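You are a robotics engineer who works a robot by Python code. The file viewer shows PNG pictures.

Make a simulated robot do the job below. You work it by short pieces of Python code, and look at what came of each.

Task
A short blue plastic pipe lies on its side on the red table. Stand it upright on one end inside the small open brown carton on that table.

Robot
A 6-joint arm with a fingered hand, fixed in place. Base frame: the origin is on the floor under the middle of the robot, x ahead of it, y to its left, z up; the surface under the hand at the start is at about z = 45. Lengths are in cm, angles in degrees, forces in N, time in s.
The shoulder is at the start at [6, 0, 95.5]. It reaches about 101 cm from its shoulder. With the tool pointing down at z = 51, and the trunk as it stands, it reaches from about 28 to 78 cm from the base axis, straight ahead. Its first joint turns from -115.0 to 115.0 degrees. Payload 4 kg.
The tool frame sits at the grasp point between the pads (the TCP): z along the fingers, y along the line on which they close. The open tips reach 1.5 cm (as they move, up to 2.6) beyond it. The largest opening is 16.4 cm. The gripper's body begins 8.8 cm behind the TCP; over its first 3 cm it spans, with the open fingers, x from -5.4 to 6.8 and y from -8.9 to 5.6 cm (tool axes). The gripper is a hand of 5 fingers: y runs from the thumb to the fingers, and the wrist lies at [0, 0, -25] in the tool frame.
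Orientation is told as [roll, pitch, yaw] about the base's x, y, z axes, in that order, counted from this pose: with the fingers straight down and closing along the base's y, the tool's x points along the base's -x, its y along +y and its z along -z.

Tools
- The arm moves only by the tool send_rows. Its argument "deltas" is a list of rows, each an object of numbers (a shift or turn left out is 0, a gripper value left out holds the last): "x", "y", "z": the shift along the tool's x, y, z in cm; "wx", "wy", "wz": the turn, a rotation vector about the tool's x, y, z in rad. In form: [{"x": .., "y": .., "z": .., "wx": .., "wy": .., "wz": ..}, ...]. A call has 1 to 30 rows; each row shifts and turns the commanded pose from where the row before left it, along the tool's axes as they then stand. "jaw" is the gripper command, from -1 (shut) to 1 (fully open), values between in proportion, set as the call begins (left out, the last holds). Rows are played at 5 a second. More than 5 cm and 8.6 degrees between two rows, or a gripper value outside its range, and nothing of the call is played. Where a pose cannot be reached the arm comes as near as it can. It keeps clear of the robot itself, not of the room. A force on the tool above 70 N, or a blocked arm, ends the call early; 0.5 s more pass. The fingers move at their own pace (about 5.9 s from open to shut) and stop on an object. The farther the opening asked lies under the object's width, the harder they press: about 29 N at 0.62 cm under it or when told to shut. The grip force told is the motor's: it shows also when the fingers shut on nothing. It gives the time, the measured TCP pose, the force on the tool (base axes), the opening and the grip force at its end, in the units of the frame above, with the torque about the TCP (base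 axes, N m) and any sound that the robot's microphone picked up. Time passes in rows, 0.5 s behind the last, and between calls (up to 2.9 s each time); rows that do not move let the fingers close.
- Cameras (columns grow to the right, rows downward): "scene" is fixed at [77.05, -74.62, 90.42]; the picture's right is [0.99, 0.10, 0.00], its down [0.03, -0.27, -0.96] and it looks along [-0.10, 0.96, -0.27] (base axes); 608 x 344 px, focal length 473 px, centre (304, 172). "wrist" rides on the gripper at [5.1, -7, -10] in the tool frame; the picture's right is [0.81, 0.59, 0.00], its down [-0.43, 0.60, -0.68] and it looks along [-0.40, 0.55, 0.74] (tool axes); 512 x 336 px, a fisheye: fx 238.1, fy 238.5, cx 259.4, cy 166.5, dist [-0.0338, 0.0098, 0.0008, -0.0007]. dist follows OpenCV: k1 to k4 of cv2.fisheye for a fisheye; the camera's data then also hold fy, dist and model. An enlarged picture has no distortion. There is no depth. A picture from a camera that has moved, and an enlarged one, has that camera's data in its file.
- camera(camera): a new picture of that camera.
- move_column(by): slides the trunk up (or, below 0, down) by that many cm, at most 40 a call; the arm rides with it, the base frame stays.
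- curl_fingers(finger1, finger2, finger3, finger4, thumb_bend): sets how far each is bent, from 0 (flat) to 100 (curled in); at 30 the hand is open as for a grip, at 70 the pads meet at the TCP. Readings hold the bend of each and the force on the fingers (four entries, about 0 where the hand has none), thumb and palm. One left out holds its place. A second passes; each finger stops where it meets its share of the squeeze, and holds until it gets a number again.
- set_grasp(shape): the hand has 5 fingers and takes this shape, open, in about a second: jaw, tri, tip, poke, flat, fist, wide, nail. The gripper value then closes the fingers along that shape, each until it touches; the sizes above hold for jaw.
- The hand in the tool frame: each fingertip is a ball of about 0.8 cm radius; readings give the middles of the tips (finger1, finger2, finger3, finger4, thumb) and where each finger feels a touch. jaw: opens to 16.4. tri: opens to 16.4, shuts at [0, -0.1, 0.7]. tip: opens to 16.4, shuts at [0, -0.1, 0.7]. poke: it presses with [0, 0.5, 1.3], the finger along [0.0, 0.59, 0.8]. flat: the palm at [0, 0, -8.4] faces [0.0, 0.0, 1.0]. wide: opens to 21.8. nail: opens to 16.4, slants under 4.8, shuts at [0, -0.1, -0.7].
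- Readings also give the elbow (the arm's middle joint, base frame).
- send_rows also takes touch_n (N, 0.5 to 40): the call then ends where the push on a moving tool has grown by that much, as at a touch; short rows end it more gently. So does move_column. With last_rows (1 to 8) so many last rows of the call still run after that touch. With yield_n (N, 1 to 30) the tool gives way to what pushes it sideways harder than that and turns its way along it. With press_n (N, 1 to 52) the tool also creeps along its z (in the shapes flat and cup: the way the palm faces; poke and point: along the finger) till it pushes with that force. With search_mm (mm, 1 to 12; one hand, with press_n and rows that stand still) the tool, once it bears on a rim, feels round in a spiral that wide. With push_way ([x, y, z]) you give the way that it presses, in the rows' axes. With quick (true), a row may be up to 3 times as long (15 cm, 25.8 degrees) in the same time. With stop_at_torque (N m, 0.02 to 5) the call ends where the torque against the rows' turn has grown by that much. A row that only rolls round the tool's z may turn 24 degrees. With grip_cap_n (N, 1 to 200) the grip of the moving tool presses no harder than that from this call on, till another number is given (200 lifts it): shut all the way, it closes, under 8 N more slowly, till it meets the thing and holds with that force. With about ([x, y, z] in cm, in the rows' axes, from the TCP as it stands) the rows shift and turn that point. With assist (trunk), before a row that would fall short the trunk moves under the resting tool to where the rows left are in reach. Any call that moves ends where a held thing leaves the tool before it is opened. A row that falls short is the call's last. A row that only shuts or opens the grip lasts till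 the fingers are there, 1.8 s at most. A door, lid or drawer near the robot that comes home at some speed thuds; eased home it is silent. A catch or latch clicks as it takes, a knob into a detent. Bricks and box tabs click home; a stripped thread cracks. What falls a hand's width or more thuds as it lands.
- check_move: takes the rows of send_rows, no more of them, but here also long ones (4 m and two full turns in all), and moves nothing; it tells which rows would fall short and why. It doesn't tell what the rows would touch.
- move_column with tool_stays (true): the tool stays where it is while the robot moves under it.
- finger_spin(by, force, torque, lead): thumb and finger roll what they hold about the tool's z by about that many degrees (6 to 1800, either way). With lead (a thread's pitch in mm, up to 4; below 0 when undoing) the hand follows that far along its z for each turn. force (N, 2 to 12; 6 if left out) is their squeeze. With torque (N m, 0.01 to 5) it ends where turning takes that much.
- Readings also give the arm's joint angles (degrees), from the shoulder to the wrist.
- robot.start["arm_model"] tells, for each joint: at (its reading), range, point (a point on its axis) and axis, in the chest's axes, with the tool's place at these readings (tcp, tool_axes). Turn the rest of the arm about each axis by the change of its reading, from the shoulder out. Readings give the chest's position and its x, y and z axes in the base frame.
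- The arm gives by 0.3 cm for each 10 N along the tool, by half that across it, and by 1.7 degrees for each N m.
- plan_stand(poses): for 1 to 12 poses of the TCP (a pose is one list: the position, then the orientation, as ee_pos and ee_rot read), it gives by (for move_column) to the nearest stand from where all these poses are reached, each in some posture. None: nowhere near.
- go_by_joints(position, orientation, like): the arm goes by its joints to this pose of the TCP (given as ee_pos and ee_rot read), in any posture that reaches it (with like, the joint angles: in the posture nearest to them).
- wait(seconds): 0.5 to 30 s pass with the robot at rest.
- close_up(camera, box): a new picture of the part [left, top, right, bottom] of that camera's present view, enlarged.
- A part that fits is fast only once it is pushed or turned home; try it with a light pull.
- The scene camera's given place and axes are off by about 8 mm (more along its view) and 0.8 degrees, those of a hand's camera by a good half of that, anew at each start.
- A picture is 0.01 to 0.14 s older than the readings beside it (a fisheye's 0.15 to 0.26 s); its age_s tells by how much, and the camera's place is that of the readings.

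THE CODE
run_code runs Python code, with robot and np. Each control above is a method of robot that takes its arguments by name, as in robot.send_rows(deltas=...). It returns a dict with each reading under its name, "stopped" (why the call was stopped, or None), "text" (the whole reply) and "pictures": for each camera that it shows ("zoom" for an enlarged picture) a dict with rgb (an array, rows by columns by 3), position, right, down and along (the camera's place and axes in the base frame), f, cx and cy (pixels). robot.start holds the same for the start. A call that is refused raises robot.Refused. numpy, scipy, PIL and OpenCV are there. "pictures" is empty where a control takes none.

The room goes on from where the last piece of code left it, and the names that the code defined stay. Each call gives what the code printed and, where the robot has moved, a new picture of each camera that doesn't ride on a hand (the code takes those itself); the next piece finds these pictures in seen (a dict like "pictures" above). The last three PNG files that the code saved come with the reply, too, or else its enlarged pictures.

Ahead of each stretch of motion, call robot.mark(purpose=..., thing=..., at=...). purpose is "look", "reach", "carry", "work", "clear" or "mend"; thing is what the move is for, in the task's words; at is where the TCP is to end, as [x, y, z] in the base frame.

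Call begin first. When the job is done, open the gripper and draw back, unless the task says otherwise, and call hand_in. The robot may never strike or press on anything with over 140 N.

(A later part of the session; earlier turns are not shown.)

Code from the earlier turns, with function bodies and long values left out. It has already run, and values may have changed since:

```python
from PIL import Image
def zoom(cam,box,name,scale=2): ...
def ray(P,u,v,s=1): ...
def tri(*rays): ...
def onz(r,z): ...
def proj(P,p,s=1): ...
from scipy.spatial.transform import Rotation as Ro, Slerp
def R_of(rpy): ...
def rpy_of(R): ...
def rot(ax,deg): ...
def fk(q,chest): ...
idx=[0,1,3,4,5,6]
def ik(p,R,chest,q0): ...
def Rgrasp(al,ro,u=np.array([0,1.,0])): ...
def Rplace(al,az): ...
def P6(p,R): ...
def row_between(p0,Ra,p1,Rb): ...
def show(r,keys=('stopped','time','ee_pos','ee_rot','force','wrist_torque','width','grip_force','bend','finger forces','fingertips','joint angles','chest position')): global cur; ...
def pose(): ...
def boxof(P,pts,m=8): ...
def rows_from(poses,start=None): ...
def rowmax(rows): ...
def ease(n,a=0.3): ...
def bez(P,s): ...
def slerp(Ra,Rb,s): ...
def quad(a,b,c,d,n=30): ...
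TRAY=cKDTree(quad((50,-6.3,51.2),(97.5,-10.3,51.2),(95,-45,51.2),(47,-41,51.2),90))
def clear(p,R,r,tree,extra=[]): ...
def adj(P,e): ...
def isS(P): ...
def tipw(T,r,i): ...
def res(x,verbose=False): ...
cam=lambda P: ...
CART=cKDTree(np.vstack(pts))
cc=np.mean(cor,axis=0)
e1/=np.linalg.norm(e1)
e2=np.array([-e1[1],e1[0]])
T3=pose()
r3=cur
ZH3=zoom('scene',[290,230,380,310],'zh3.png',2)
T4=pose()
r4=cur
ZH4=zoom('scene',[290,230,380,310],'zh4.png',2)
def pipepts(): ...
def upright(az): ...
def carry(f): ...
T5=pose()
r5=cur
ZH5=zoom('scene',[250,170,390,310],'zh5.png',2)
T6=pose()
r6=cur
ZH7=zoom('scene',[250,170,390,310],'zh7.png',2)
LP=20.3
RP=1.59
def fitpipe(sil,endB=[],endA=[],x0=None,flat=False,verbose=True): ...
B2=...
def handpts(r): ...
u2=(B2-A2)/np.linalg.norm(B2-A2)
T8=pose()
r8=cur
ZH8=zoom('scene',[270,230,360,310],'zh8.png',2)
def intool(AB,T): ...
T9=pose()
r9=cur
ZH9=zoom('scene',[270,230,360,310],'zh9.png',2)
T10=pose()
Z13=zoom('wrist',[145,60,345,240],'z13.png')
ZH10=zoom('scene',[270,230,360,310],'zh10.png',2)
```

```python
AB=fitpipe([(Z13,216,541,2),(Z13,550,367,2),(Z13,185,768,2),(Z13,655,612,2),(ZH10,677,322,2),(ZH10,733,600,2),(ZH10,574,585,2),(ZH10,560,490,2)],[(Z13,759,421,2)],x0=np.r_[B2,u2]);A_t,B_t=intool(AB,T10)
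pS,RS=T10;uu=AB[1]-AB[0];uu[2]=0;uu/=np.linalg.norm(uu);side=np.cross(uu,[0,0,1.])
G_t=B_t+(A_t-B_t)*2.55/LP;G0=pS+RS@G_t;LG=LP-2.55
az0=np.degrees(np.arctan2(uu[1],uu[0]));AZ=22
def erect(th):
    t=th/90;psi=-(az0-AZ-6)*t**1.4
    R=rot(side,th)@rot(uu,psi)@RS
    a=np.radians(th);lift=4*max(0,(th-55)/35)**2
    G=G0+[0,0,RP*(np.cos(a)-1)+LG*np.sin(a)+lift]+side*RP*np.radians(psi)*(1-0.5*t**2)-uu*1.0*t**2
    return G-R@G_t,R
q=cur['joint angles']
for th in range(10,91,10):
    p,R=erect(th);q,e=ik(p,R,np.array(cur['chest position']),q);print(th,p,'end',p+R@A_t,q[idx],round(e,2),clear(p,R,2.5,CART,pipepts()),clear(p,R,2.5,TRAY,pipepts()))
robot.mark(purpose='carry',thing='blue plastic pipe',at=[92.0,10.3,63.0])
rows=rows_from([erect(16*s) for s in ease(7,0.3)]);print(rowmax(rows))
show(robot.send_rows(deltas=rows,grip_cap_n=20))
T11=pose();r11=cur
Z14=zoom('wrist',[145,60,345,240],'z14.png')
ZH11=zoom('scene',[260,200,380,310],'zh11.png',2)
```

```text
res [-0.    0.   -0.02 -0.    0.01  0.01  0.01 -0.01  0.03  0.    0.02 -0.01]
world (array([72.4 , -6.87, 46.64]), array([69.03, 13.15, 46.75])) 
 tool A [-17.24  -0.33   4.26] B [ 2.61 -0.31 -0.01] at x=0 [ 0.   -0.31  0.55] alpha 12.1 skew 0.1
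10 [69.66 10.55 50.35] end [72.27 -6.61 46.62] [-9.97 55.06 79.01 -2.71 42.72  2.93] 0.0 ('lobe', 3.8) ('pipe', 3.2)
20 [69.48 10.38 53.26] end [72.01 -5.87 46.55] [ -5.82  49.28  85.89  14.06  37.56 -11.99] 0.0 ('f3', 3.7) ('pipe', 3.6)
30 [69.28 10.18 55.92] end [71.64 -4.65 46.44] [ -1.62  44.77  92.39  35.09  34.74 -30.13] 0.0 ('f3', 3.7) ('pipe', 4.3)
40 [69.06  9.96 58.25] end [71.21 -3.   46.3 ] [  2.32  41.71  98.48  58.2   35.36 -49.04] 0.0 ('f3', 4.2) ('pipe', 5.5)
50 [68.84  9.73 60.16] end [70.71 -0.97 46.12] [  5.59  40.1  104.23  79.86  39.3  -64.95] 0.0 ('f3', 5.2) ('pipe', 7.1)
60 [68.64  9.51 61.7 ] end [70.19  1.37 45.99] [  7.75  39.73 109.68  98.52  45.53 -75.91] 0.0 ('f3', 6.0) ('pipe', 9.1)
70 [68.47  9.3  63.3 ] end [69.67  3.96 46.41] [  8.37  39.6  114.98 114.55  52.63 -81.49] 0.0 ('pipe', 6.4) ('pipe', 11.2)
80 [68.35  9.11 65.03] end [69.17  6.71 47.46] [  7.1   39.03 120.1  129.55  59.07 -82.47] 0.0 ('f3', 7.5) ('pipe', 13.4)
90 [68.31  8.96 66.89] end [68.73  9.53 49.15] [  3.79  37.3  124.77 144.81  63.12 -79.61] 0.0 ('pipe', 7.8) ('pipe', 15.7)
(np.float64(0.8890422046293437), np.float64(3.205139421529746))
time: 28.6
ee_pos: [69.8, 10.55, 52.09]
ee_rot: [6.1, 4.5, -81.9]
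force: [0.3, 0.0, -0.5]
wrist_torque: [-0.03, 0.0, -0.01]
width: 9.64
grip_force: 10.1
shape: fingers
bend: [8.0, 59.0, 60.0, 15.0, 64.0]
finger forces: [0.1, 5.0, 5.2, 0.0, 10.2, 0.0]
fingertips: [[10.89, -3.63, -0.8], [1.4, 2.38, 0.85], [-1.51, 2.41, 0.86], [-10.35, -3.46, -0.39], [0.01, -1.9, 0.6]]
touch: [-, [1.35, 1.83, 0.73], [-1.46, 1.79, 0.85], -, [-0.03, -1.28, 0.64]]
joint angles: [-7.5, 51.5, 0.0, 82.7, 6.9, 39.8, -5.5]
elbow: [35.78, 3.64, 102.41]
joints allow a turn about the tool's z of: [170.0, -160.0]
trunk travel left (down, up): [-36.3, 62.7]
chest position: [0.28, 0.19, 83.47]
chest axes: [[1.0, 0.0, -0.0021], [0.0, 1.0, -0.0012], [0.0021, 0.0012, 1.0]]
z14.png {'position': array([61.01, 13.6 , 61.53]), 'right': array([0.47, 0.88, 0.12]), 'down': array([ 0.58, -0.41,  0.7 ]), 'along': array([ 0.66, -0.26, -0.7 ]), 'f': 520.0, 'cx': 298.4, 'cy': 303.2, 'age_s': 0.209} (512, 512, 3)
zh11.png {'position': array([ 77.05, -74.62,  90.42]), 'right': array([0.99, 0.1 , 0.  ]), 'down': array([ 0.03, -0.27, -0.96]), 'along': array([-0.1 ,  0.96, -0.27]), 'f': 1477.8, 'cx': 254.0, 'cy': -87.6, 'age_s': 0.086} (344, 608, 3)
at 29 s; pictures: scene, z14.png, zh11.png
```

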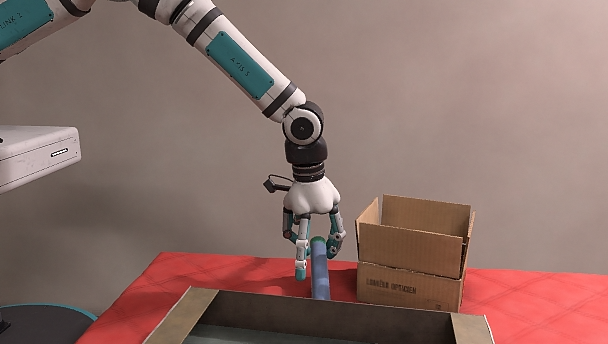

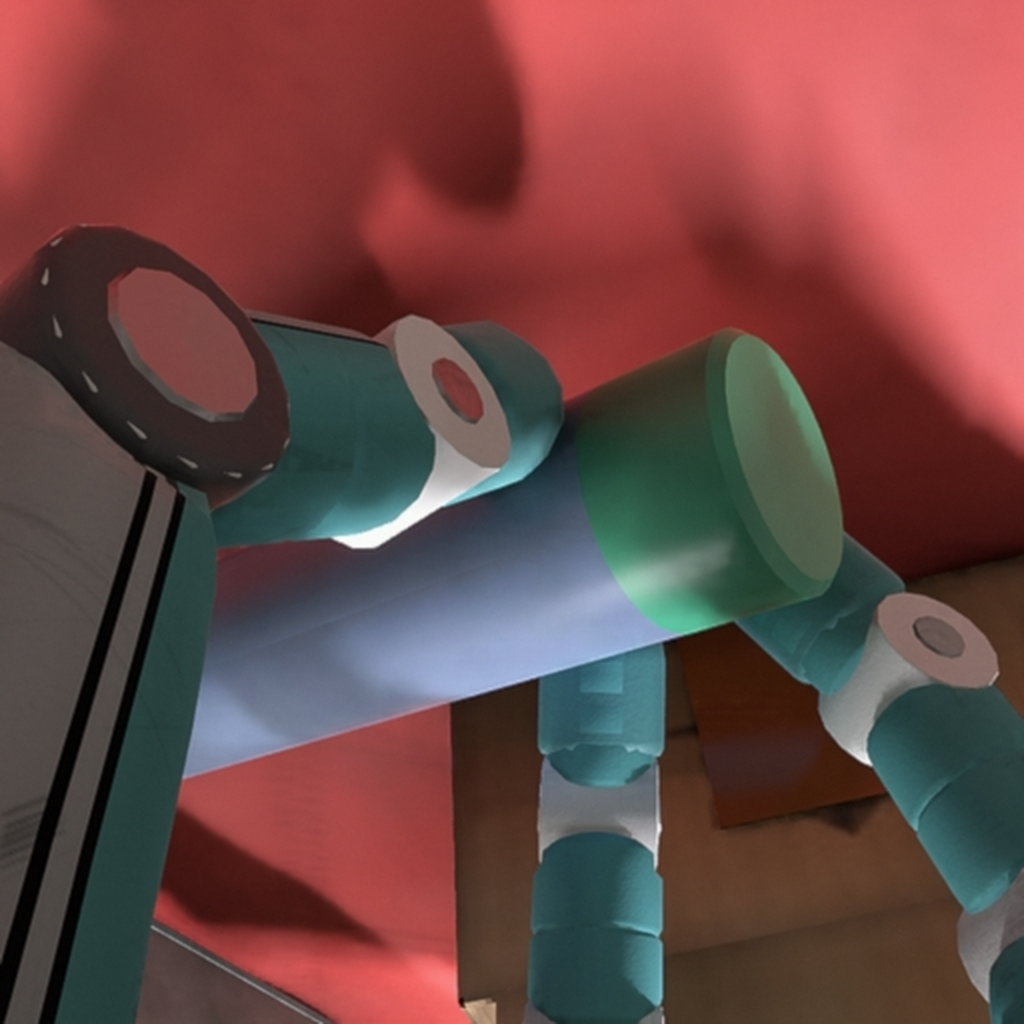

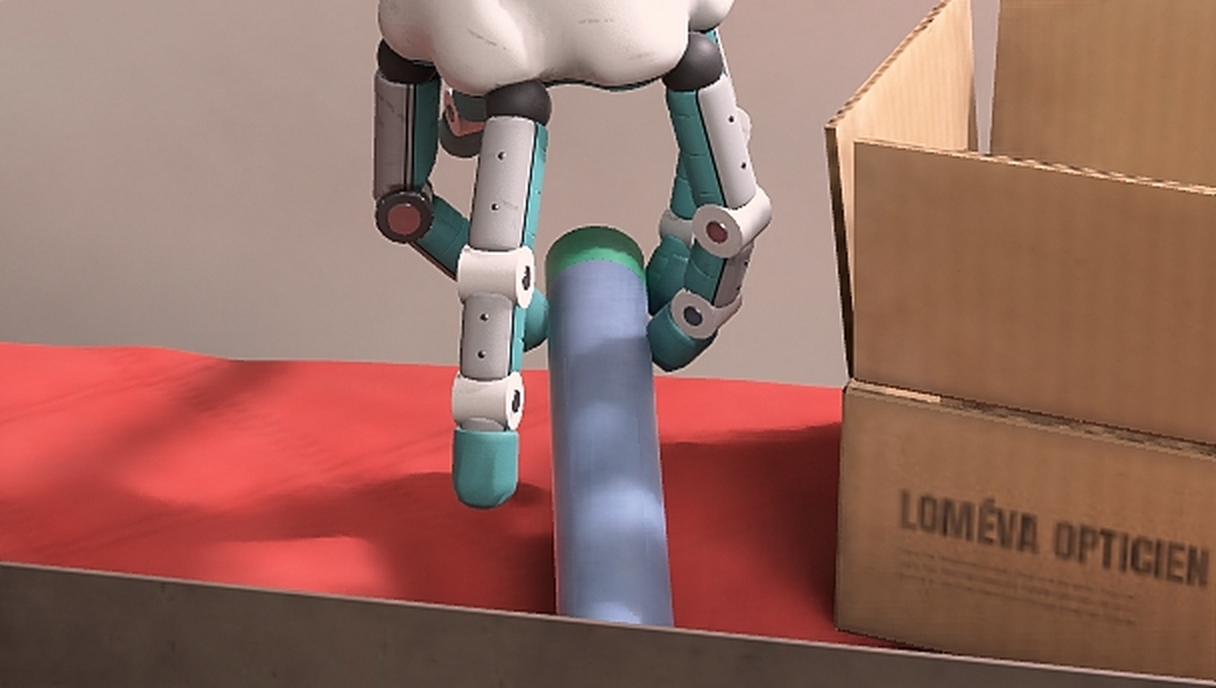

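```python
AB=fitpipe([(Z14,218,566,2),(Z14,580,394,2),(Z14,185,778,2),(Z14,680,637,2),(ZH11,547,280,2),(ZH11,556,610,2),(ZH11,645,270,2),(ZH11,674,620,2)],[(Z14,782,458,2)],x0=np.r_[69.3,13,52.3,u2+[0,0,.28]]);intool(AB,T11)
def erect(th):
    t=th/90;psi=-(az0-AZ-6)*t**1.4
    R=rot(side,th)@rot(uu,psi)@RS
    a=np.radians(th);lift=4*max(0,(th-48)/30)**2
    G=G0+[0,0,RP*(np.cos(a)-1)+LG*np.sin(a)+lift]+side*RP*np.radians(psi)*(1-0.5*t**2)-uu*1.0*t**2
    return G-R@G_t,R
rows=rows_from([erect(16+52*s) for s in ease(18,0.2)]);print(rowmax(rows))
robot.mark(purpose='carry',thing='blue plastic pipe',at=[92.0,10.3,63.0])
show(robot.send_rows(deltas=rows))
T12=pose();r12=cur
Z15=zoom('wrist',[145,60,345,240],'z15.png')
ZH12=zoom('scene',[240,150,400,310],'zh12.png',2)
```

```text
res [ 0.   -0.04  0.03 -0.02  0.04 -0.03  0.03 -0.02  0.03  0.    0.02  0.  ]
world (array([72.09, -6.44, 46.38]), array([69.67, 12.93, 51.96])) 
 tool A [-17.54  -0.59   4.31] B [2.36 0.18 0.34] at x=0 [0.   0.09 0.81] alpha 11.3 skew 2.2
(np.float64(0.9178934682549934), np.float64(4.645271344014792))
time: 32.5
ee_pos: [68.2, 9.34, 64.13]
ee_rot: [33.4, 58.8, -97.3]
force: [-0.7, 0.6, -0.2]
wrist_torque: [0.06, -0.01, 0.01]
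width: 9.64
grip_force: 10.0
shape: fingers
bend: [8.0, 59.0, 59.0, 15.0, 64.0]
finger forces: [0.0, 5.2, 4.7, 0.1, 10.1, 0.0]
fingertips: [[10.89, -3.63, -0.8], [1.4, 2.38, 0.85], [-1.51, 2.41, 0.86], [-10.35, -3.46, -0.39], [0.02, -1.86, 0.55]]
touch: [-, [1.4, 1.96, 0.81], [-1.37, 1.8, 0.89], -, [0.03, -1.3, 0.6]]
joint angles: [8.3, 37.5, 0.0, 114.9, 110.9, 50.8, -79.8]
elbow: [30.32, -3.47, 108.79]
joints allow a turn about the tool's z of: [250.0, -90.0]
trunk travel left (down, up): [-36.3, 62.7]
chest position: [0.16, -0.05, 83.51]
chest axes: [[1.0, 0.0, -0.0017], [0.0, 1.0, -0.0006], [0.0017, 0.0006, 1.0]]
z15.png {'position': array([56.82,  9.63, 70.81]), 'right': array([0.51, 0.08, 0.86]), 'down': array([ 0.  , -1.  ,  0.09]), 'along': array([ 0.86, -0.05, -0.5 ]), 'f': 520.0, 'cx': 298.4, 'cy': 303.2, 'age_s': 0.22} (512, 512, 3)
zh12.png {'position': array([ 77.05, -74.62,  90.42]), 'right': array([0.99, 0.1 , 0.  ]), 'down': array([ 0.03, -0.27, -0.96]), 'along': array([-0.1 ,  0.96, -0.27]), 'f': 1016.0, 'cx': 269.6, 'cy': 47.3, 'age_s': 0.097} (344, 608, 3)
at 33 s; pictures: scene, z15.png, zh12.png
```

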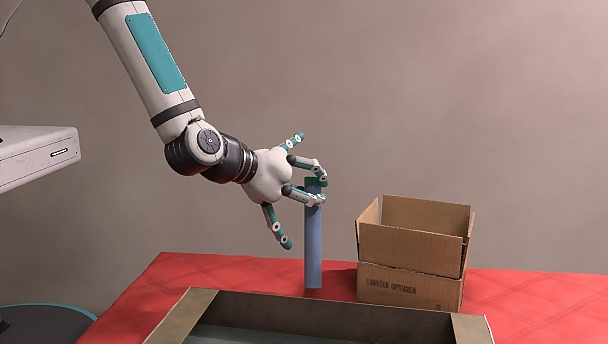

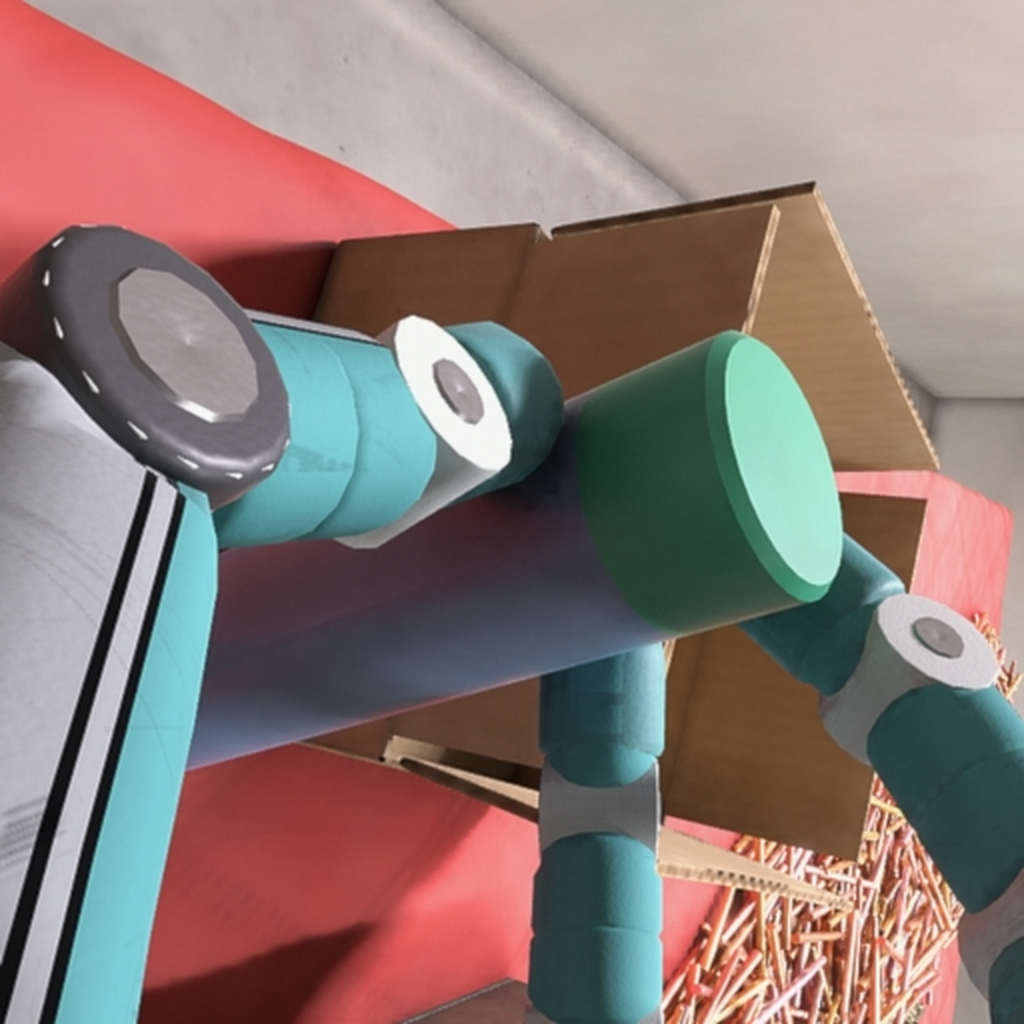

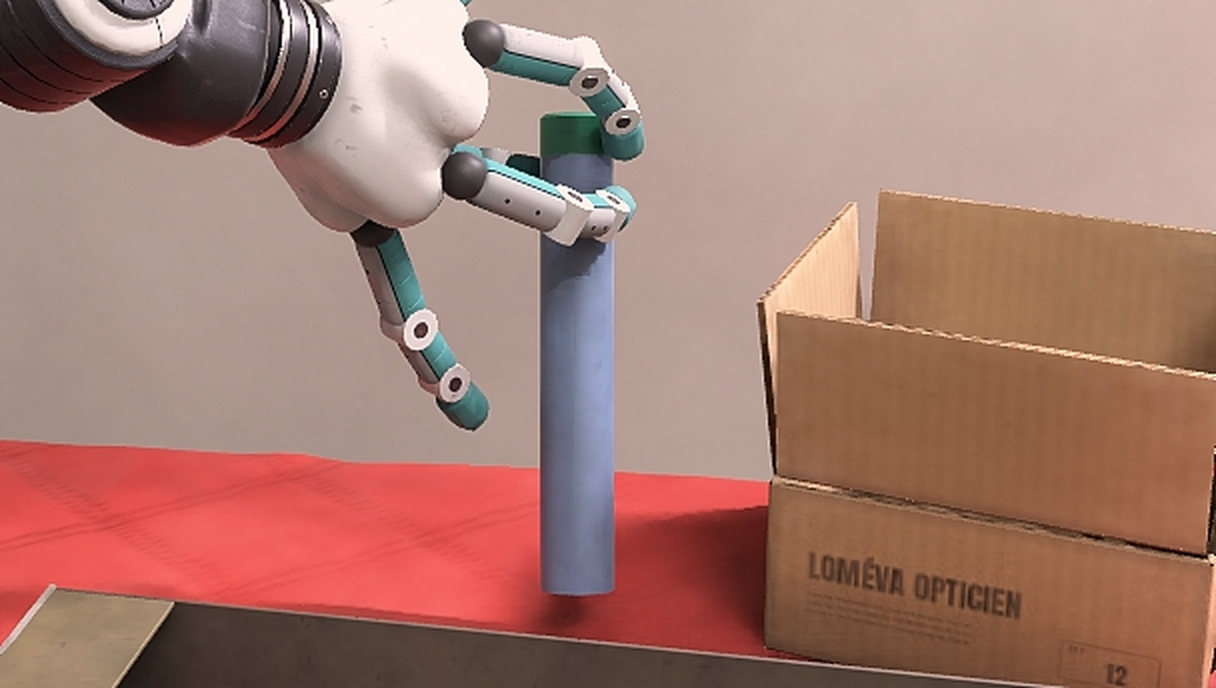

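```python
AB=fitpipe([(Z15,219,555,2),(Z15,580,395,2),(Z15,187,771,2),(Z15,680,638,2),(ZH12,540,130,2),(ZH12,541,580,2),(ZH12,613,260,2),(ZH12,616,585,2)],[(Z15,782,460,2)],[(ZH12,578,590,2)],x0=np.r_[68.5,10,66.3,0,.37,.93]);A_t,B_t=intool(AB,T12)
print('lff',tri(ray(cam(Z15),777,206,2),ray(cam(ZH12),853,202,2)),'bfl',tri(ray(cam(Z15),815,186,2),ray(cam(ZH12),880,190,2)),'bbl',onz(ray(cam(Z15),337,241,2),45.1))
def upright(az):
    R=Rplace(12,az);v=R@(B_t-A_t);v/=np.linalg.norm(v);ax=np.cross(v,[0,0,1])
    return Ro.from_rotvec(ax/np.linalg.norm(ax)*np.arcsin(np.linalg.norm(ax))).as_matrix()@R
for az in (15,20,25):
    for a,b in ((2,2),(3,2),(3,2.5),(3,3),(3.5,2.5),(3.5,3),(4,3)):
        R=upright(az);p=np.r_[cc+a*e1+b*e2,45.3]-R@A_t
        print(az,a,b,p,clear(p,R,4,CART),clear(p,R,2.5,CART),ik(p,R,np.array(cur['chest position']),cur['joint angles'])[0][idx],ik(p+[0,0,18],R,np.array(cur['chest position']),cur['joint angles'])[0][idx])
```

```text
res [-0.    0.01  0.    0.    0.03 -0.02  0.   -0.02  0.02  0.01 -0.    0.02 -0.01  0.    0.01]
world (array([69.59,  3.6 , 47.26]), array([68.75, 10.54, 66.32])) 
 tool A [-17.29  -0.46   4.52] B [2.52 0.36 0.17] at x=0 [0.   0.26 0.72] alpha 12.4 skew 2.3
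lff (array([81.23, 17.98, 60.59]), [0.17, 0.17]) bfl (array([82.51, 18.85, 60.99]), [0.2, 0.2]) bbl [82.35 18.79 45.1 ]
15 2 2 [90.03  9.7  63.16] ('lobe', 0.3) ('lobe', 0.3) [ -3.46  59.91  82.06 163.26  40.49 -81.89] [ -3.46  40.64  86.59 155.38  26.66 -72.5 ]
15 3 2 [90.99  9.41 63.16] ('lobe', 0.9) ('lobe', 0.9) [ -3.14  61.05  79.62 162.32  39.3  -80.99] [ -3.14  42.    84.21 153.83  25.85 -70.99]
15 3 2.5 [91.13  9.89 63.16] ('lobe', 0.9) ('lobe', 0.9) [ -3.58  61.26  79.17 162.9   38.99 -81.3 ] [ -3.58  42.25  83.77 154.58  25.53 -71.53]
15 3 3 [91.28 10.37 63.16] ('lobe', 0.9) ('lobe', 0.9) [ -4.02  61.47  78.7  163.48  38.68 -81.61] [ -4.02  42.5   83.32 155.34  25.2  -72.09]
15 3.5 2.5 [91.61  9.75 63.16] ('body', 1.2) ('body', 1.2) [ -3.42  61.84  77.91 162.41  38.38 -80.83] [ -3.42  42.94  82.55 153.76  25.11 -70.73]
15 3.5 3 [91.76 10.23 63.16] ('body', 1.2) ('body', 1.2) [ -3.85  62.06  77.44 162.99  38.06 -81.14] [ -3.85  43.2   82.1  154.51  24.78 -71.28]
15 4 3 [92.24 10.09 63.16] ('body', 1.6) ('body', 1.6) [ -3.69  62.67  76.16 162.48  37.45 -80.65] [ -3.69  43.9   80.86 153.64  24.35 -70.43]
20 2 2 [90.03  9.63 63.16] ('lobe', 0.6) ('lobe', 0.6) [ -1.45  60.54  80.69 152.8   41.44 -75.31] [ -1.45  41.4   85.26 141.56  29.12 -61.64]
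20 3 2 [90.99  9.35 63.16] ('body', 1.2) ('body', 1.2) [ -1.17  61.72  78.18 151.67  40.34 -74.11] [ -1.17  42.79  82.81 139.85  28.45 -59.88]
20 3 2.5 [91.13  9.83 63.16] ('body', 1.2) ('body', 1.2) [ -1.61  61.91  77.76 152.18  40.02 -74.34] [ -1.61  43.02  82.41 140.41  28.08 -60.23]
20 3 3 [91.27 10.31 63.16] ('body', 1.2) ('body', 1.2) [ -2.04  62.11  77.33 152.69  39.68 -74.57] [ -2.04  43.26  82.   140.97  27.72 -60.57]
20 3.5 2.5 [91.61  9.68 63.16] ('body', 1.6) ('body', 1.6) [ -1.46  62.52  76.47 151.59  39.45 -73.7 ] [ -1.46  43.73  81.16 139.5   27.74 -59.29]
20 3.5 3 [91.75 10.16 63.16] ('body', 1.6) ('body', 1.6) [ -1.9   62.73  76.03 152.09  39.12 -73.93] [ -1.9   43.97  80.74 140.05  27.38 -59.63]
20 4 3 [92.23 10.02 63.16] ('th', 1.8) ('body', 1.9) [ -1.75  63.36  74.71 151.47  38.55 -73.27] [ -1.75  44.69  79.46 139.09  27.03 -58.64]
25 2 2 [90.03  9.57 63.16] ('body', 0.9) ('body', 0.9) [  0.46  61.51  78.63 142.71  42.86 -68.91] [  0.46  42.54  83.25 129.75  32.41 -52.65]
25 3 2 [90.99  9.28 63.16] ('body', 0.9) ('body', 0.9) [  0.71  62.74  76.01 141.44  41.86 -67.45] [  0.71  43.98  80.72 128.04  31.88 -50.8 ]
25 3 2.5 [91.13  9.76 63.16] ('body', 1.2) ('body', 1.2) [  0.27  62.92  75.63 141.88  41.53 -67.61] [  0.27  44.19  80.35 128.45  31.5  -50.99]
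25 3 3 [91.28 10.24 63.16] ('body', 1.6) ('body', 1.6) [ -0.16  63.11  75.23 142.32  41.18 -67.76] [ -0.16  44.4   79.97 128.85  31.11 -51.17]
25 3.5 2.5 [91.61  9.62 63.16] ('body', 1.2) ('body', 1.2) [  0.4   63.56  74.28 141.21  41.02 -66.83] [  0.4   44.92  79.05 127.54  31.23 -50.01]
25 3.5 3 [91.76 10.1  63.16] ('body', 1.6) ('body', 1.6) [ -0.03  63.75  73.88 141.64  40.67 -66.98] [ -0.03  45.14  78.66 127.92  30.84 -50.18]
25 4 3 [92.23  9.96 63.16] ('body', 1.6) ('body', 1.6) [  0.1   64.41  72.49 140.94  40.16 -66.18] [  0.09  45.89  77.34 126.97  30.57 -49.15]
at 33 s; pictures: none, as the robot has not moved
```

```python
p0,Ra=pose();goal=cc+3*e1+2.9*e2
Rp=upright(24);pab=np.r_[goal,62.5]-Rp@A_t
ctrl=[p0,p0+[0,0,14],[67,9.5,88],pab+[-7,0,5],pab]
ss=np.linspace(0,1,400);PP=np.array([bez(ctrl,s) for s in ss]);L=np.r_[0,np.cumsum(np.linalg.norm(np.diff(PP,axis=0),axis=1))];print(L[-1])
path=[(bez(ctrl,np.interp(f*L[-1],L,ss)),slerp(Ra,Rp,np.sin(min(1,f/0.7)*np.pi/2))) for f in ease(26,0.25)]
q=cur['joint angles'];cl=[];J=[]
for p,R in path:
    q,e=ik(p,R,np.array(cur['chest position']),q);J.append(q);cl.append(clear(p,R,2.5,CART,pipepts())[1]);assert e<.05
rows=rows_from(path);print(rowmax(rows),min(cl),np.min(J,0),np.max(J,0))
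ck=robot.check_move(deltas=rows)['text'];print(ck)
assert min(cl)>2.5 and 'every row is in reach' in ck
robot.mark(purpose='carry',thing='blue plastic pipe',at=[float(pab[0]),float(pab[1]),63.2])
show(robot.send_rows(deltas=rows))
T13=pose();r13=cur
W13=robot.camera(camera='wrist')['pictures']['wrist']
Image.fromarray(W13['rgb']).resize((1536,1008),Image.LANCZOS).save('w13.png')
Z16=zoom('wrist',[145,60,345,240],'z16.png')
ZH13=zoom('scene',[350,80,510,230],'zh13.png',2)
```

```text
39.40460971019464
(np.float64(1.8501821646286756), np.float64(3.2332972308759214)) 3.9 [ -0.45  18.15   0.    80.6  111.72  30.96 -80.02] [  8.03  44.78   0.   124.36 139.51  51.   -53.98]
every row is in reach
fingertips at the last pose, as now bent (base frame): [[91.1, 14.6, 91.0], [93.4, 8.5, 81.6], [92.9, 8.2, 78.8], [87.8, 11.8, 70.2], [91.2, 12.1, 80.1]]
time: 38.2
ee_pos: [91.33, 10.2, 80.34]
ee_rot: [11.4, 77.2, -145.0]
force: [0.1, -0.2, -0.8]
wrist_torque: [-0.01, 0.0, 0.05]
width: 9.64
grip_force: 10.0
shape: fingers
bend: [8.0, 59.0, 59.0, 15.0, 64.0]
finger forces: [0.0, 5.1, 4.9, 0.1, 10.1, 0.1]
fingertips: [[10.89, -3.63, -0.8], [1.4, 2.38, 0.85], [-1.51, 2.41, 0.86], [-10.35, -3.46, -0.39], [0.02, -1.86, 0.55]]
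touch: [-, [1.36, 1.89, 0.81], [-1.37, 1.83, 0.91], -, [-0.04, -1.34, 0.56]]
joint angles: [-0.4, 44.2, 0.0, 81.0, 132.1, 30.8, -54.2]
elbow: [33.17, 0.01, 106.18]
joints allow a turn about the tool's z of: [220.0, -120.0]
trunk travel left (down, up): [-36.3, 62.7]
chest position: [0.21, -0.02, 83.51]
chest axes: [[1.0, 0.0, -0.0023], [0.0, 1.0, -0.0009], [0.0023, 0.0009, 1.0]]
z16.png {'position': array([80.3 , 13.35, 87.17]), 'right': array([ 0.38, -0.43,  0.81]), 'down': array([-0.45, -0.86, -0.25]), 'along': array([ 0.81, -0.27, -0.52]), 'f': 520.0, 'cx': 298.4, 'cy': 303.2, 'age_s': 0.228} (512, 512, 3)
zh13.png {'position': array([ 77.05, -74.62,  90.42]), 'right': array([0.99, 0.1 , 0.  ]), 'down': array([ 0.03, -0.27, -0.96]), 'along': array([-0.1 ,  0.96, -0.27]), 'f': 1083.8, 'cx': 15.0, 'cy': 211.0, 'age_s': 0.072} (344, 608, 3)
at 38 s; pictures: scene, w13.png, z16.png, zh13.png
```

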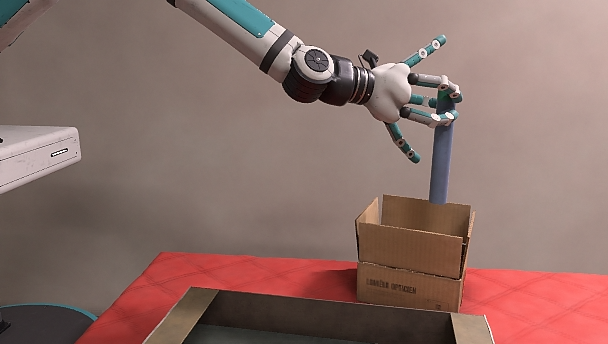

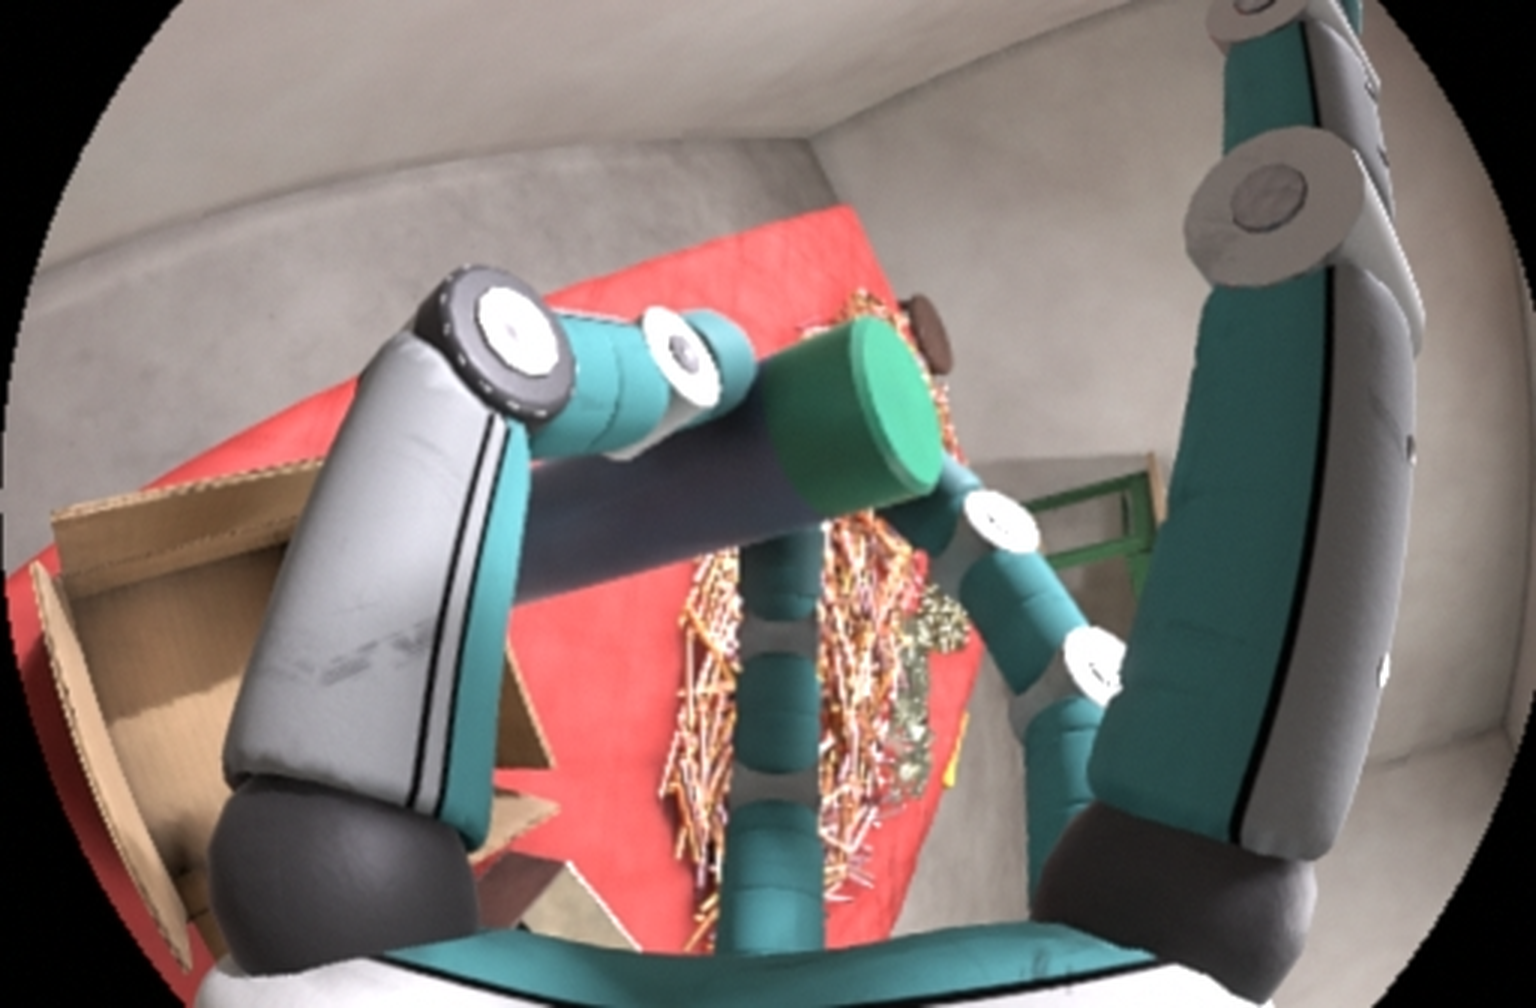

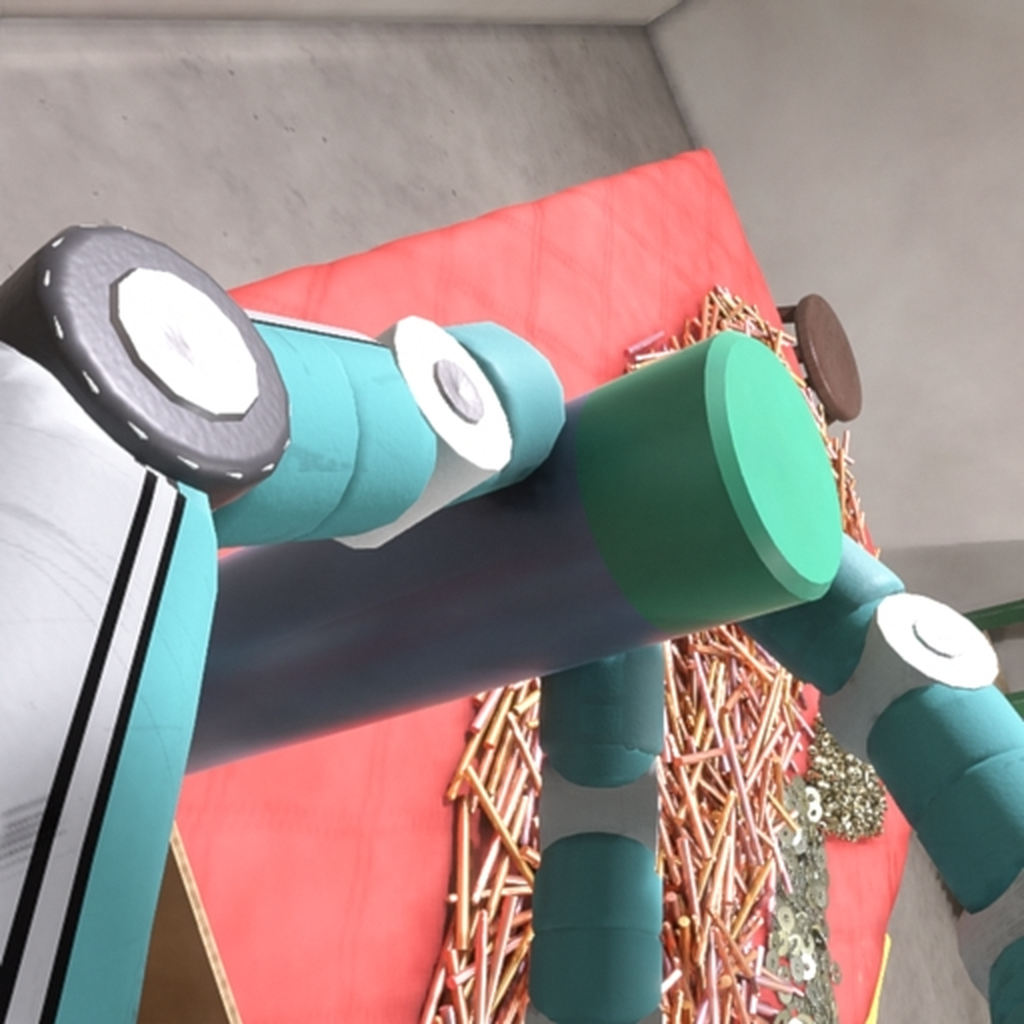

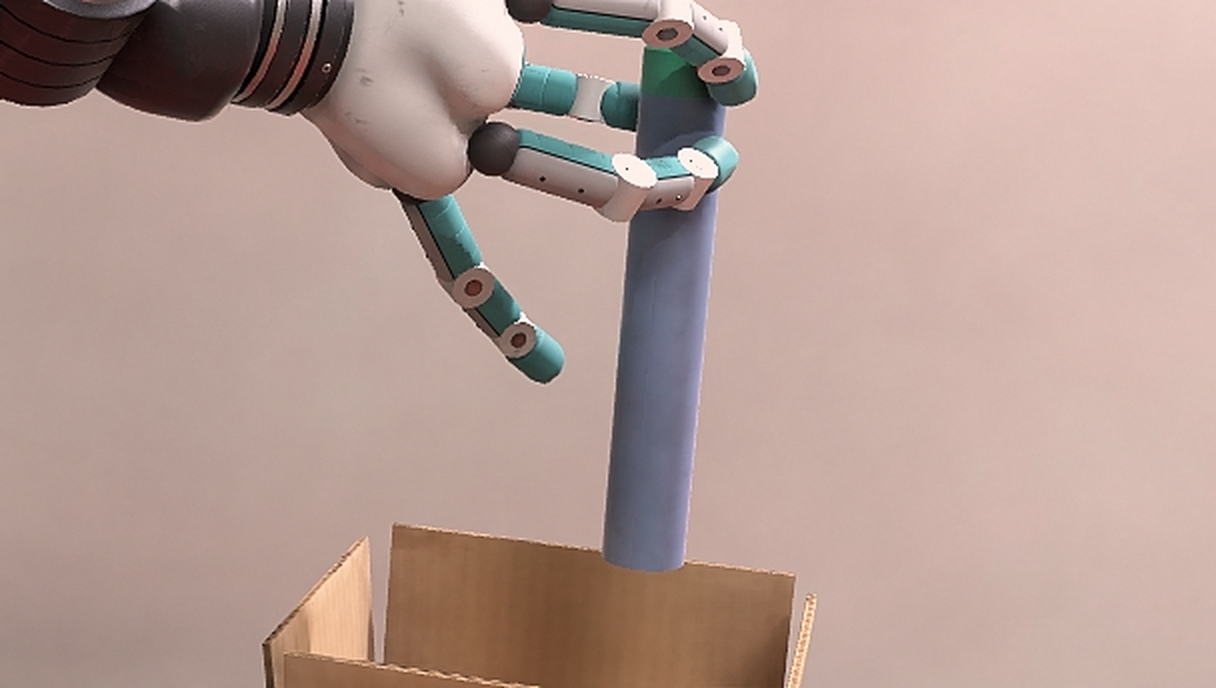

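```python
AB=fitpipe([(Z16,219,557,2),(Z16,580,395,2),(Z16,186,773,2),(Z16,680,638,2),(ZH13,641,70,2),(ZH13,603,550,2),(ZH13,719,200,2),(ZH13,686,560,2)],[(Z16,782,460,2)],[(ZH13,644,563,2)],x0=np.r_[goal,83,0,0,1]);A_t,B_t=intool(AB,T13)
print('tilt',np.degrees((AB[1]-AB[0])[:2]/LP))
print('bfl',onz(ray(cam(W13),53,517,3),60.8),'lff',onz(ray(cam(W13),36,565,3),60.45),'lfn',onz(ray(cam(W13),189,970,3),60.45),'rfn',onz(ray(cam(W13),553,766,3),60.3),'ffr',onz(ray(cam(W13),560,806,3),60.8))
p0,Ra=pose();Rp=upright(24)
zs=[62.2,61.6]+list(np.arange(60.6,47.5,-1.0))+[47.0,46.55,46.2]+list(np.arange(46.0,44.7,-0.15));print(len(zs))
path=[]
for i,z in enumerate(zs):
    R=slerp(Ra,Rp,min(1,(i+1)/6));path.append((np.r_[goal,z]-Rp@A_t,R))
print(clear(*path[-4],2.5,CART,pipepts()))
rows=rows_from(path);print(rowmax(rows));ck=robot.check_move(deltas=rows)['text'];print(ck)
assert 'every row is in reach' in ck and np.abs(np.degrees((AB[1]-AB[0])[:2]/LP)).max()<2.5
robot.mark(purpose='carry',thing='blue plastic pipe',at=[float(pab[0]),float(pab[1]),63.2])
show(robot.send_rows(deltas=rows,touch_n=2))
T14=pose();r14=cur;print('pipe foot',T14[0]+T14[1]@A_t,'top',T14[0]+T14[1]@B_t)
W14=robot.camera(camera='wrist')['pictures']['wrist']
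Image.fromarray(W14['rgb']).resize((1536,1008),Image.LANCZOS).save('w14.png')
Z17=zoom('wrist',[145,60,345,240],'z17.png')
ZH14=zoom('scene',[330,150,490,260],'zh14.png',2)
```

```text
res [ 0.    0.04  0.02 -0.01  0.06  0.03  0.02  0.02  0.   -0.02 -0.07  0.01 -0.07  0.01 -0.01]
world (array([91.86,  9.97, 62.35]), array([92.05, 10.13, 82.65])) 
 tool A [-17.48  -0.36   4.29] B [2.37 0.46 0.12] at x=0 [0.   0.36 0.62] alpha 11.9 skew 2.3
tilt [0.55 0.45]
bfl [82.47 18.79 60.8 ] lff [81.14 17.82 60.45] lfn [76.99  4.46 60.45] rfn [95.12 -0.85 60.3 ] ffr [93.84 -2.15 60.8 ]
28
('body', 1.5)
(np.float64(1.0000000000000002), np.float64(0.12047871115749809))
every row is in reach
fingertips at the last pose, as now bent (base frame): [[91.0, 14.6, 73.4], [93.4, 8.7, 64.0], [92.9, 8.3, 61.1], [87.8, 12.1, 52.6], [91.1, 12.2, 62.5]]
time: 46.9
ee_pos: [91.31, 10.16, 63.3]
ee_rot: [11.9, 77.9, -144.1]
force: [-0.1, 0.2, 1.6]
wrist_torque: [-0.02, 0.01, -0.01]
width: 9.65
grip_force: 10.1
shape: fingers
bend: [8.0, 59.0, 59.0, 15.0, 64.0]
finger forces: [0.0, 4.6, 5.2, 0.1, 9.8, 0.0]
fingertips: [[10.89, -3.63, -0.8], [1.36, 2.48, 0.92], [-1.35, 2.44, 0.9], [-10.35, -3.46, -0.39], [0.07, -1.75, 0.47]]
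touch: [-, [1.42, 1.93, 0.84], [-1.39, 1.89, 0.86], -, [-0.09, -1.3, 0.59]]
joint angles: [-0.4, 62.4, 0.0, 76.1, 144.4, 41.6, -69.4]
elbow: [38.82, 0.2, 96.49]
joints allow a turn about the tool's z of: [240.0, -100.0]
trunk travel left (down, up): [-36.3, 62.7]
chest position: [0.21, -0.03, 83.5]
chest axes: [[1.0, 0.0, -0.0023], [0.0, 1.0, -0.0009], [0.0023, 0.0009, 1.0]]
stopped in row 27: the force on the tool changed by as much as was asked; the commanded pose now lies on the row's line, as far along as the tool got
pipe foot [92.04 10.03 45.32] top [92.01 10.08 65.62]
z17.png {'position': array([80.25, 13.34, 70.04]), 'right': array([ 0.38, -0.44,  0.82]), 'down': array([-0.44, -0.86, -0.26]), 'along': array([ 0.82, -0.26, -0.52]), 'f': 520.0, 'cx': 298.4, 'cy': 303.2, 'age_s': 0.232} (512, 512, 3)
zh14.png {'position': array([ 77.05, -74.62,  90.42]), 'right': array([0.99, 0.1 , 0.  ]), 'down': array([ 0.03, -0.27, -0.96]), 'along': array([-0.1 ,  0.96, -0.27]), 'f': 1477.8, 'cx': -27.5, 'cy': 68.8, 'age_s': 0.077} (344, 608, 3)
at 47 s; pictures: scene, w14.png, z17.png, zh14.png
```

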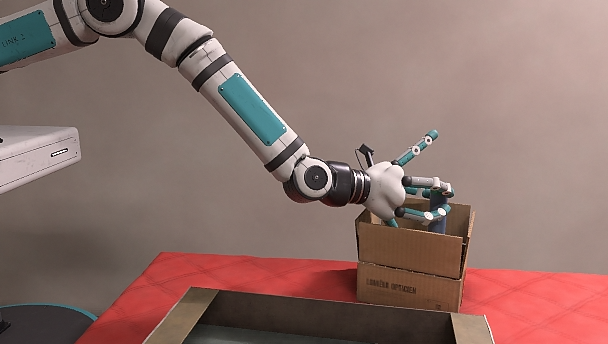

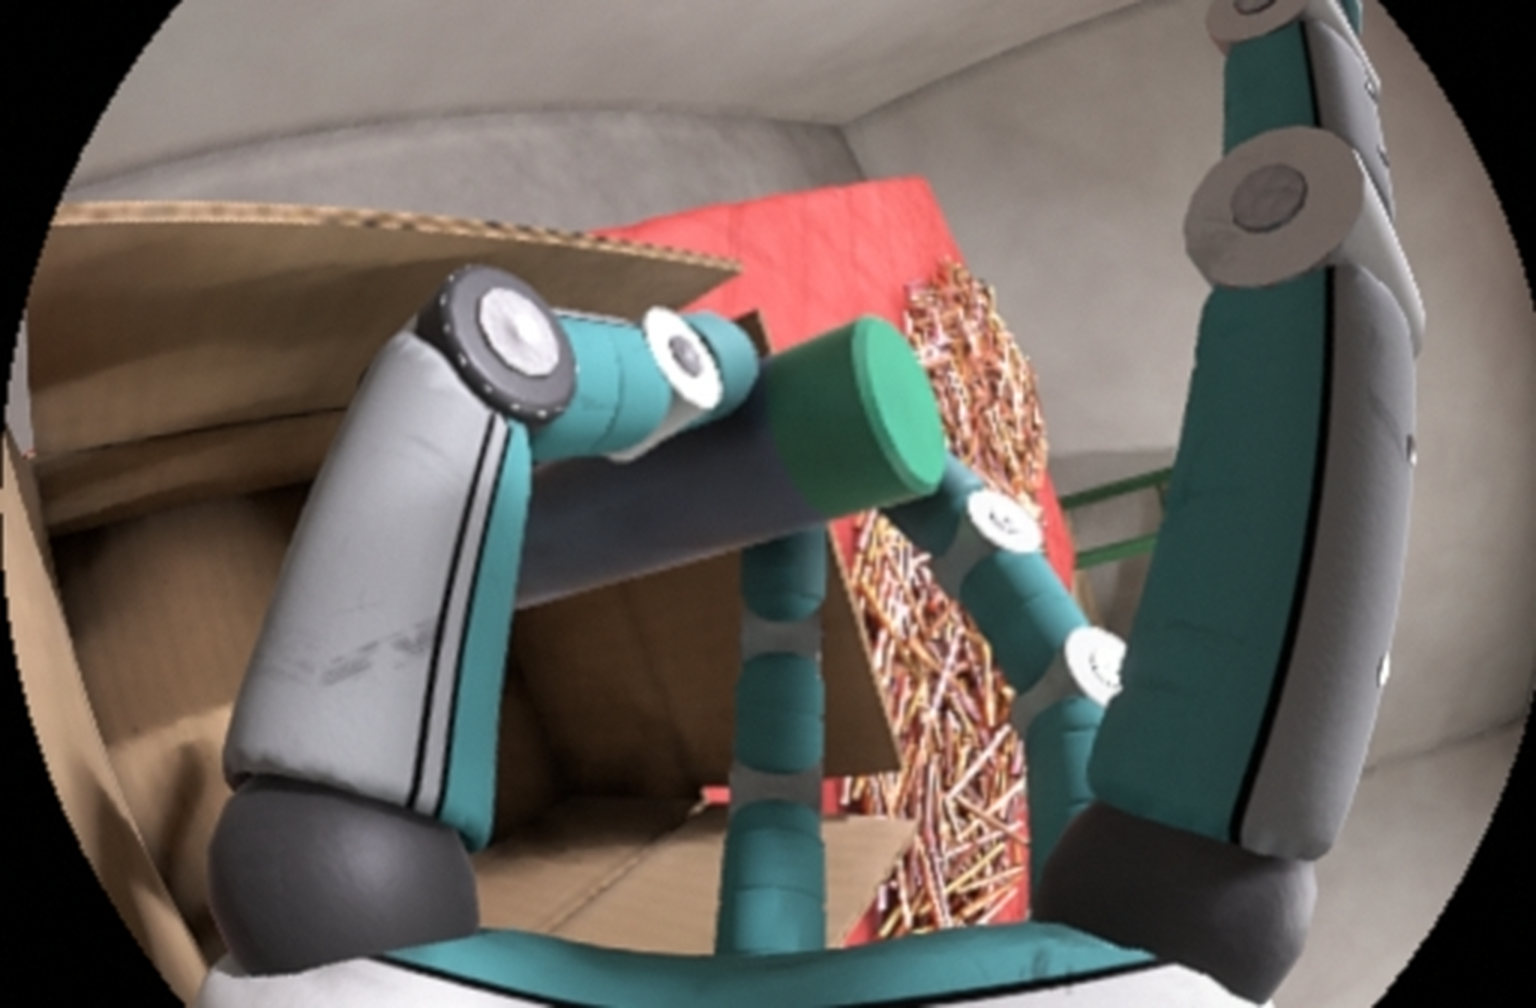

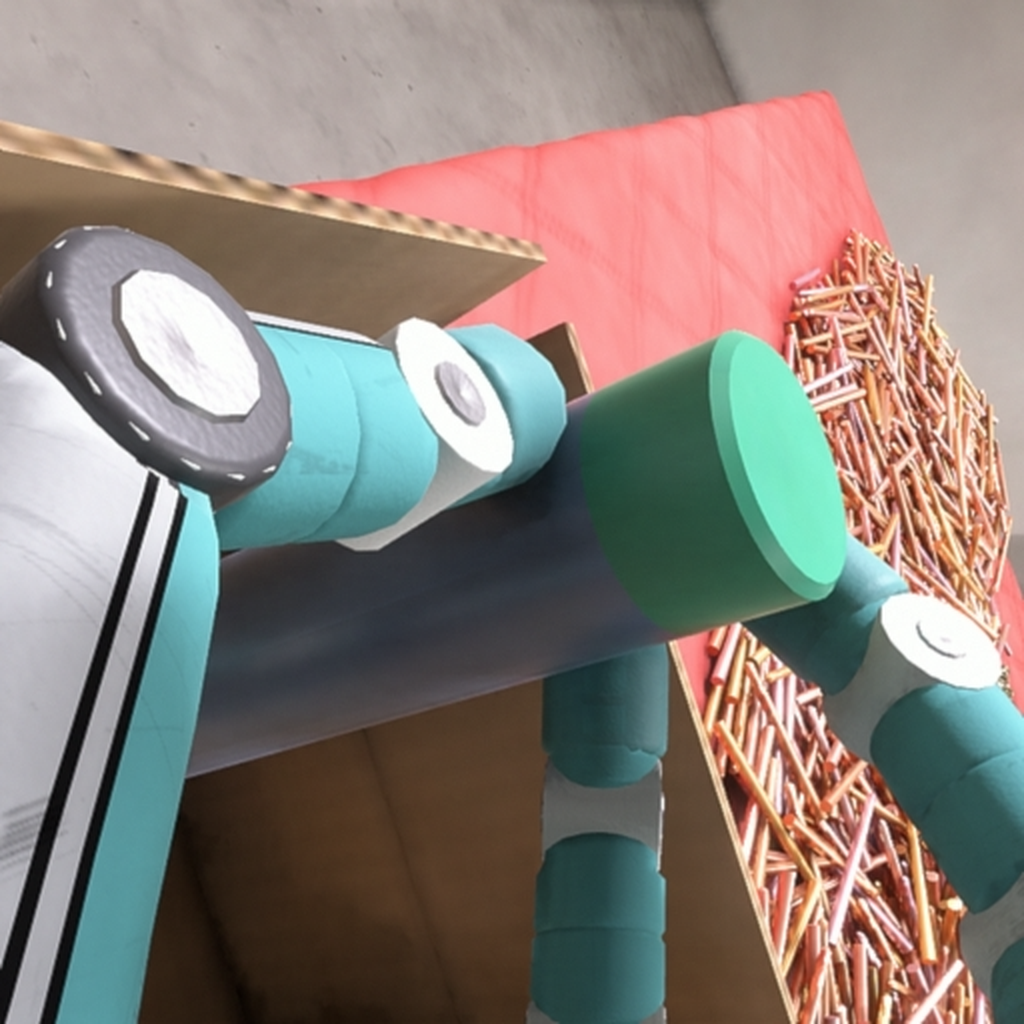

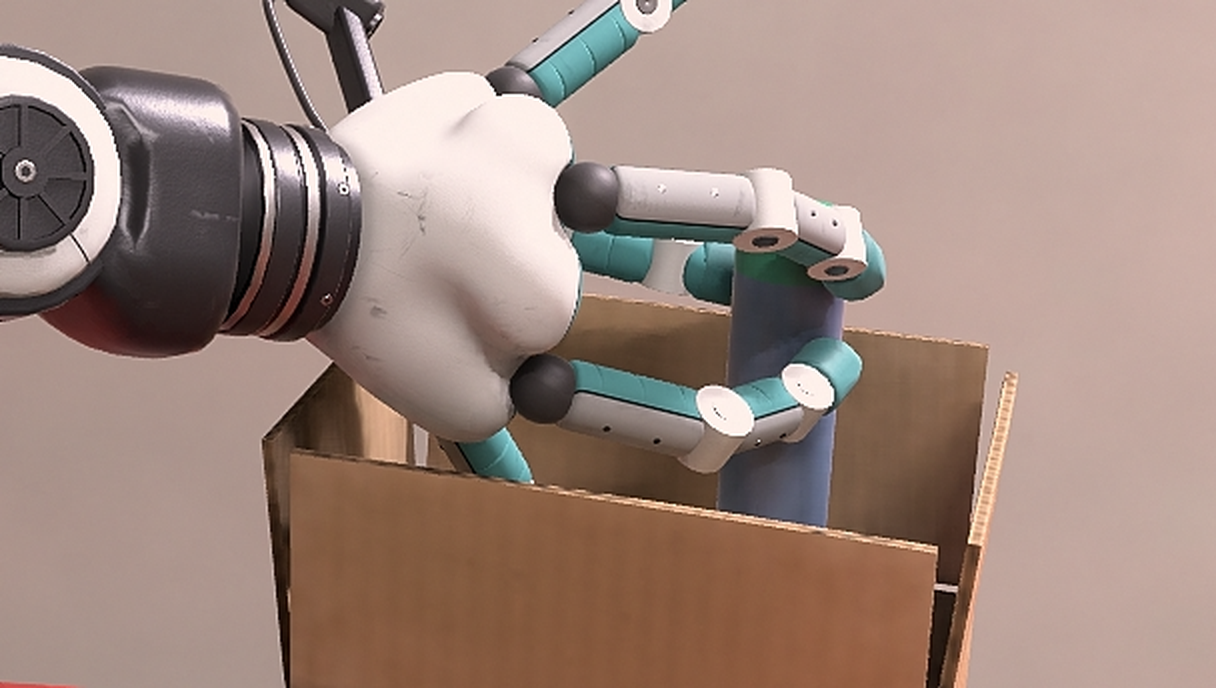

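```python
robot.mark(purpose='clear',thing='blue plastic pipe',at=[80.0,6.0,80.0])
show(robot.curl_fingers(finger2=56,finger3=56,thumb_bend=61))
T15=pose()
Z18=zoom('wrist',[145,60,345,240],'z18.png')
ZH15=zoom('scene',[330,150,490,260],'zh15.png',2)
```

```text
time: 48.1
ee_pos: [91.3, 10.16, 63.28]
ee_rot: [11.9, 77.9, -144.1]
force: [0.7, -0.8, -0.1]
mean force: [0.11, -0.13, 0.19]
wrist_torque: [-0.02, 0.02, 0.01]
width: 9.67
grip_force: 0.0
shape: fingers
bend: [0.0, 56.0, 56.0, 15.0, 61.0]
finger forces: [0.1, 0.1, 0.1, 0.0, 0.0, 0.1]
fingertips: [[10.96, -3.56, -0.85], [2.09, 3.04, 0.69], [-2.0, 2.95, 0.71], [-10.35, -3.46, -0.39], [0.09, -2.62, 0.74]]
joint angles: [-0.4, 62.4, 0.0, 76.2, 144.4, 41.6, -69.4]
elbow: [38.82, 0.2, 96.49]
trunk travel left (down, up): [-36.3, 62.7]
chest position: [0.22, 0.15, 83.49]
chest axes: [[1.0, 0.0, -0.0024], [0.0, 1.0, -0.0009], [0.0024, 0.0009, 1.0]]
z18.png {'position': array([80.24, 13.34, 70.03]), 'right': array([ 0.38, -0.44,  0.82]), 'down': array([-0.44, -0.86, -0.26]), 'along': array([ 0.82, -0.26, -0.52]), 'f': 520.0, 'cx': 298.4, 'cy': 303.2, 'age_s': 0.231} (512, 512, 3)
zh15.png {'position': array([ 77.05, -74.62,  90.42]), 'right': array([0.99, 0.1 , 0.  ]), 'down': array([ 0.03, -0.27, -0.96]), 'along': array([-0.1 ,  0.96, -0.27]), 'f': 1477.8, 'cx': -27.5, 'cy': 68.8, 'age_s': 0.075} (344, 608, 3)
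at 48 s; pictures: scene, z18.png, zh15.png
```

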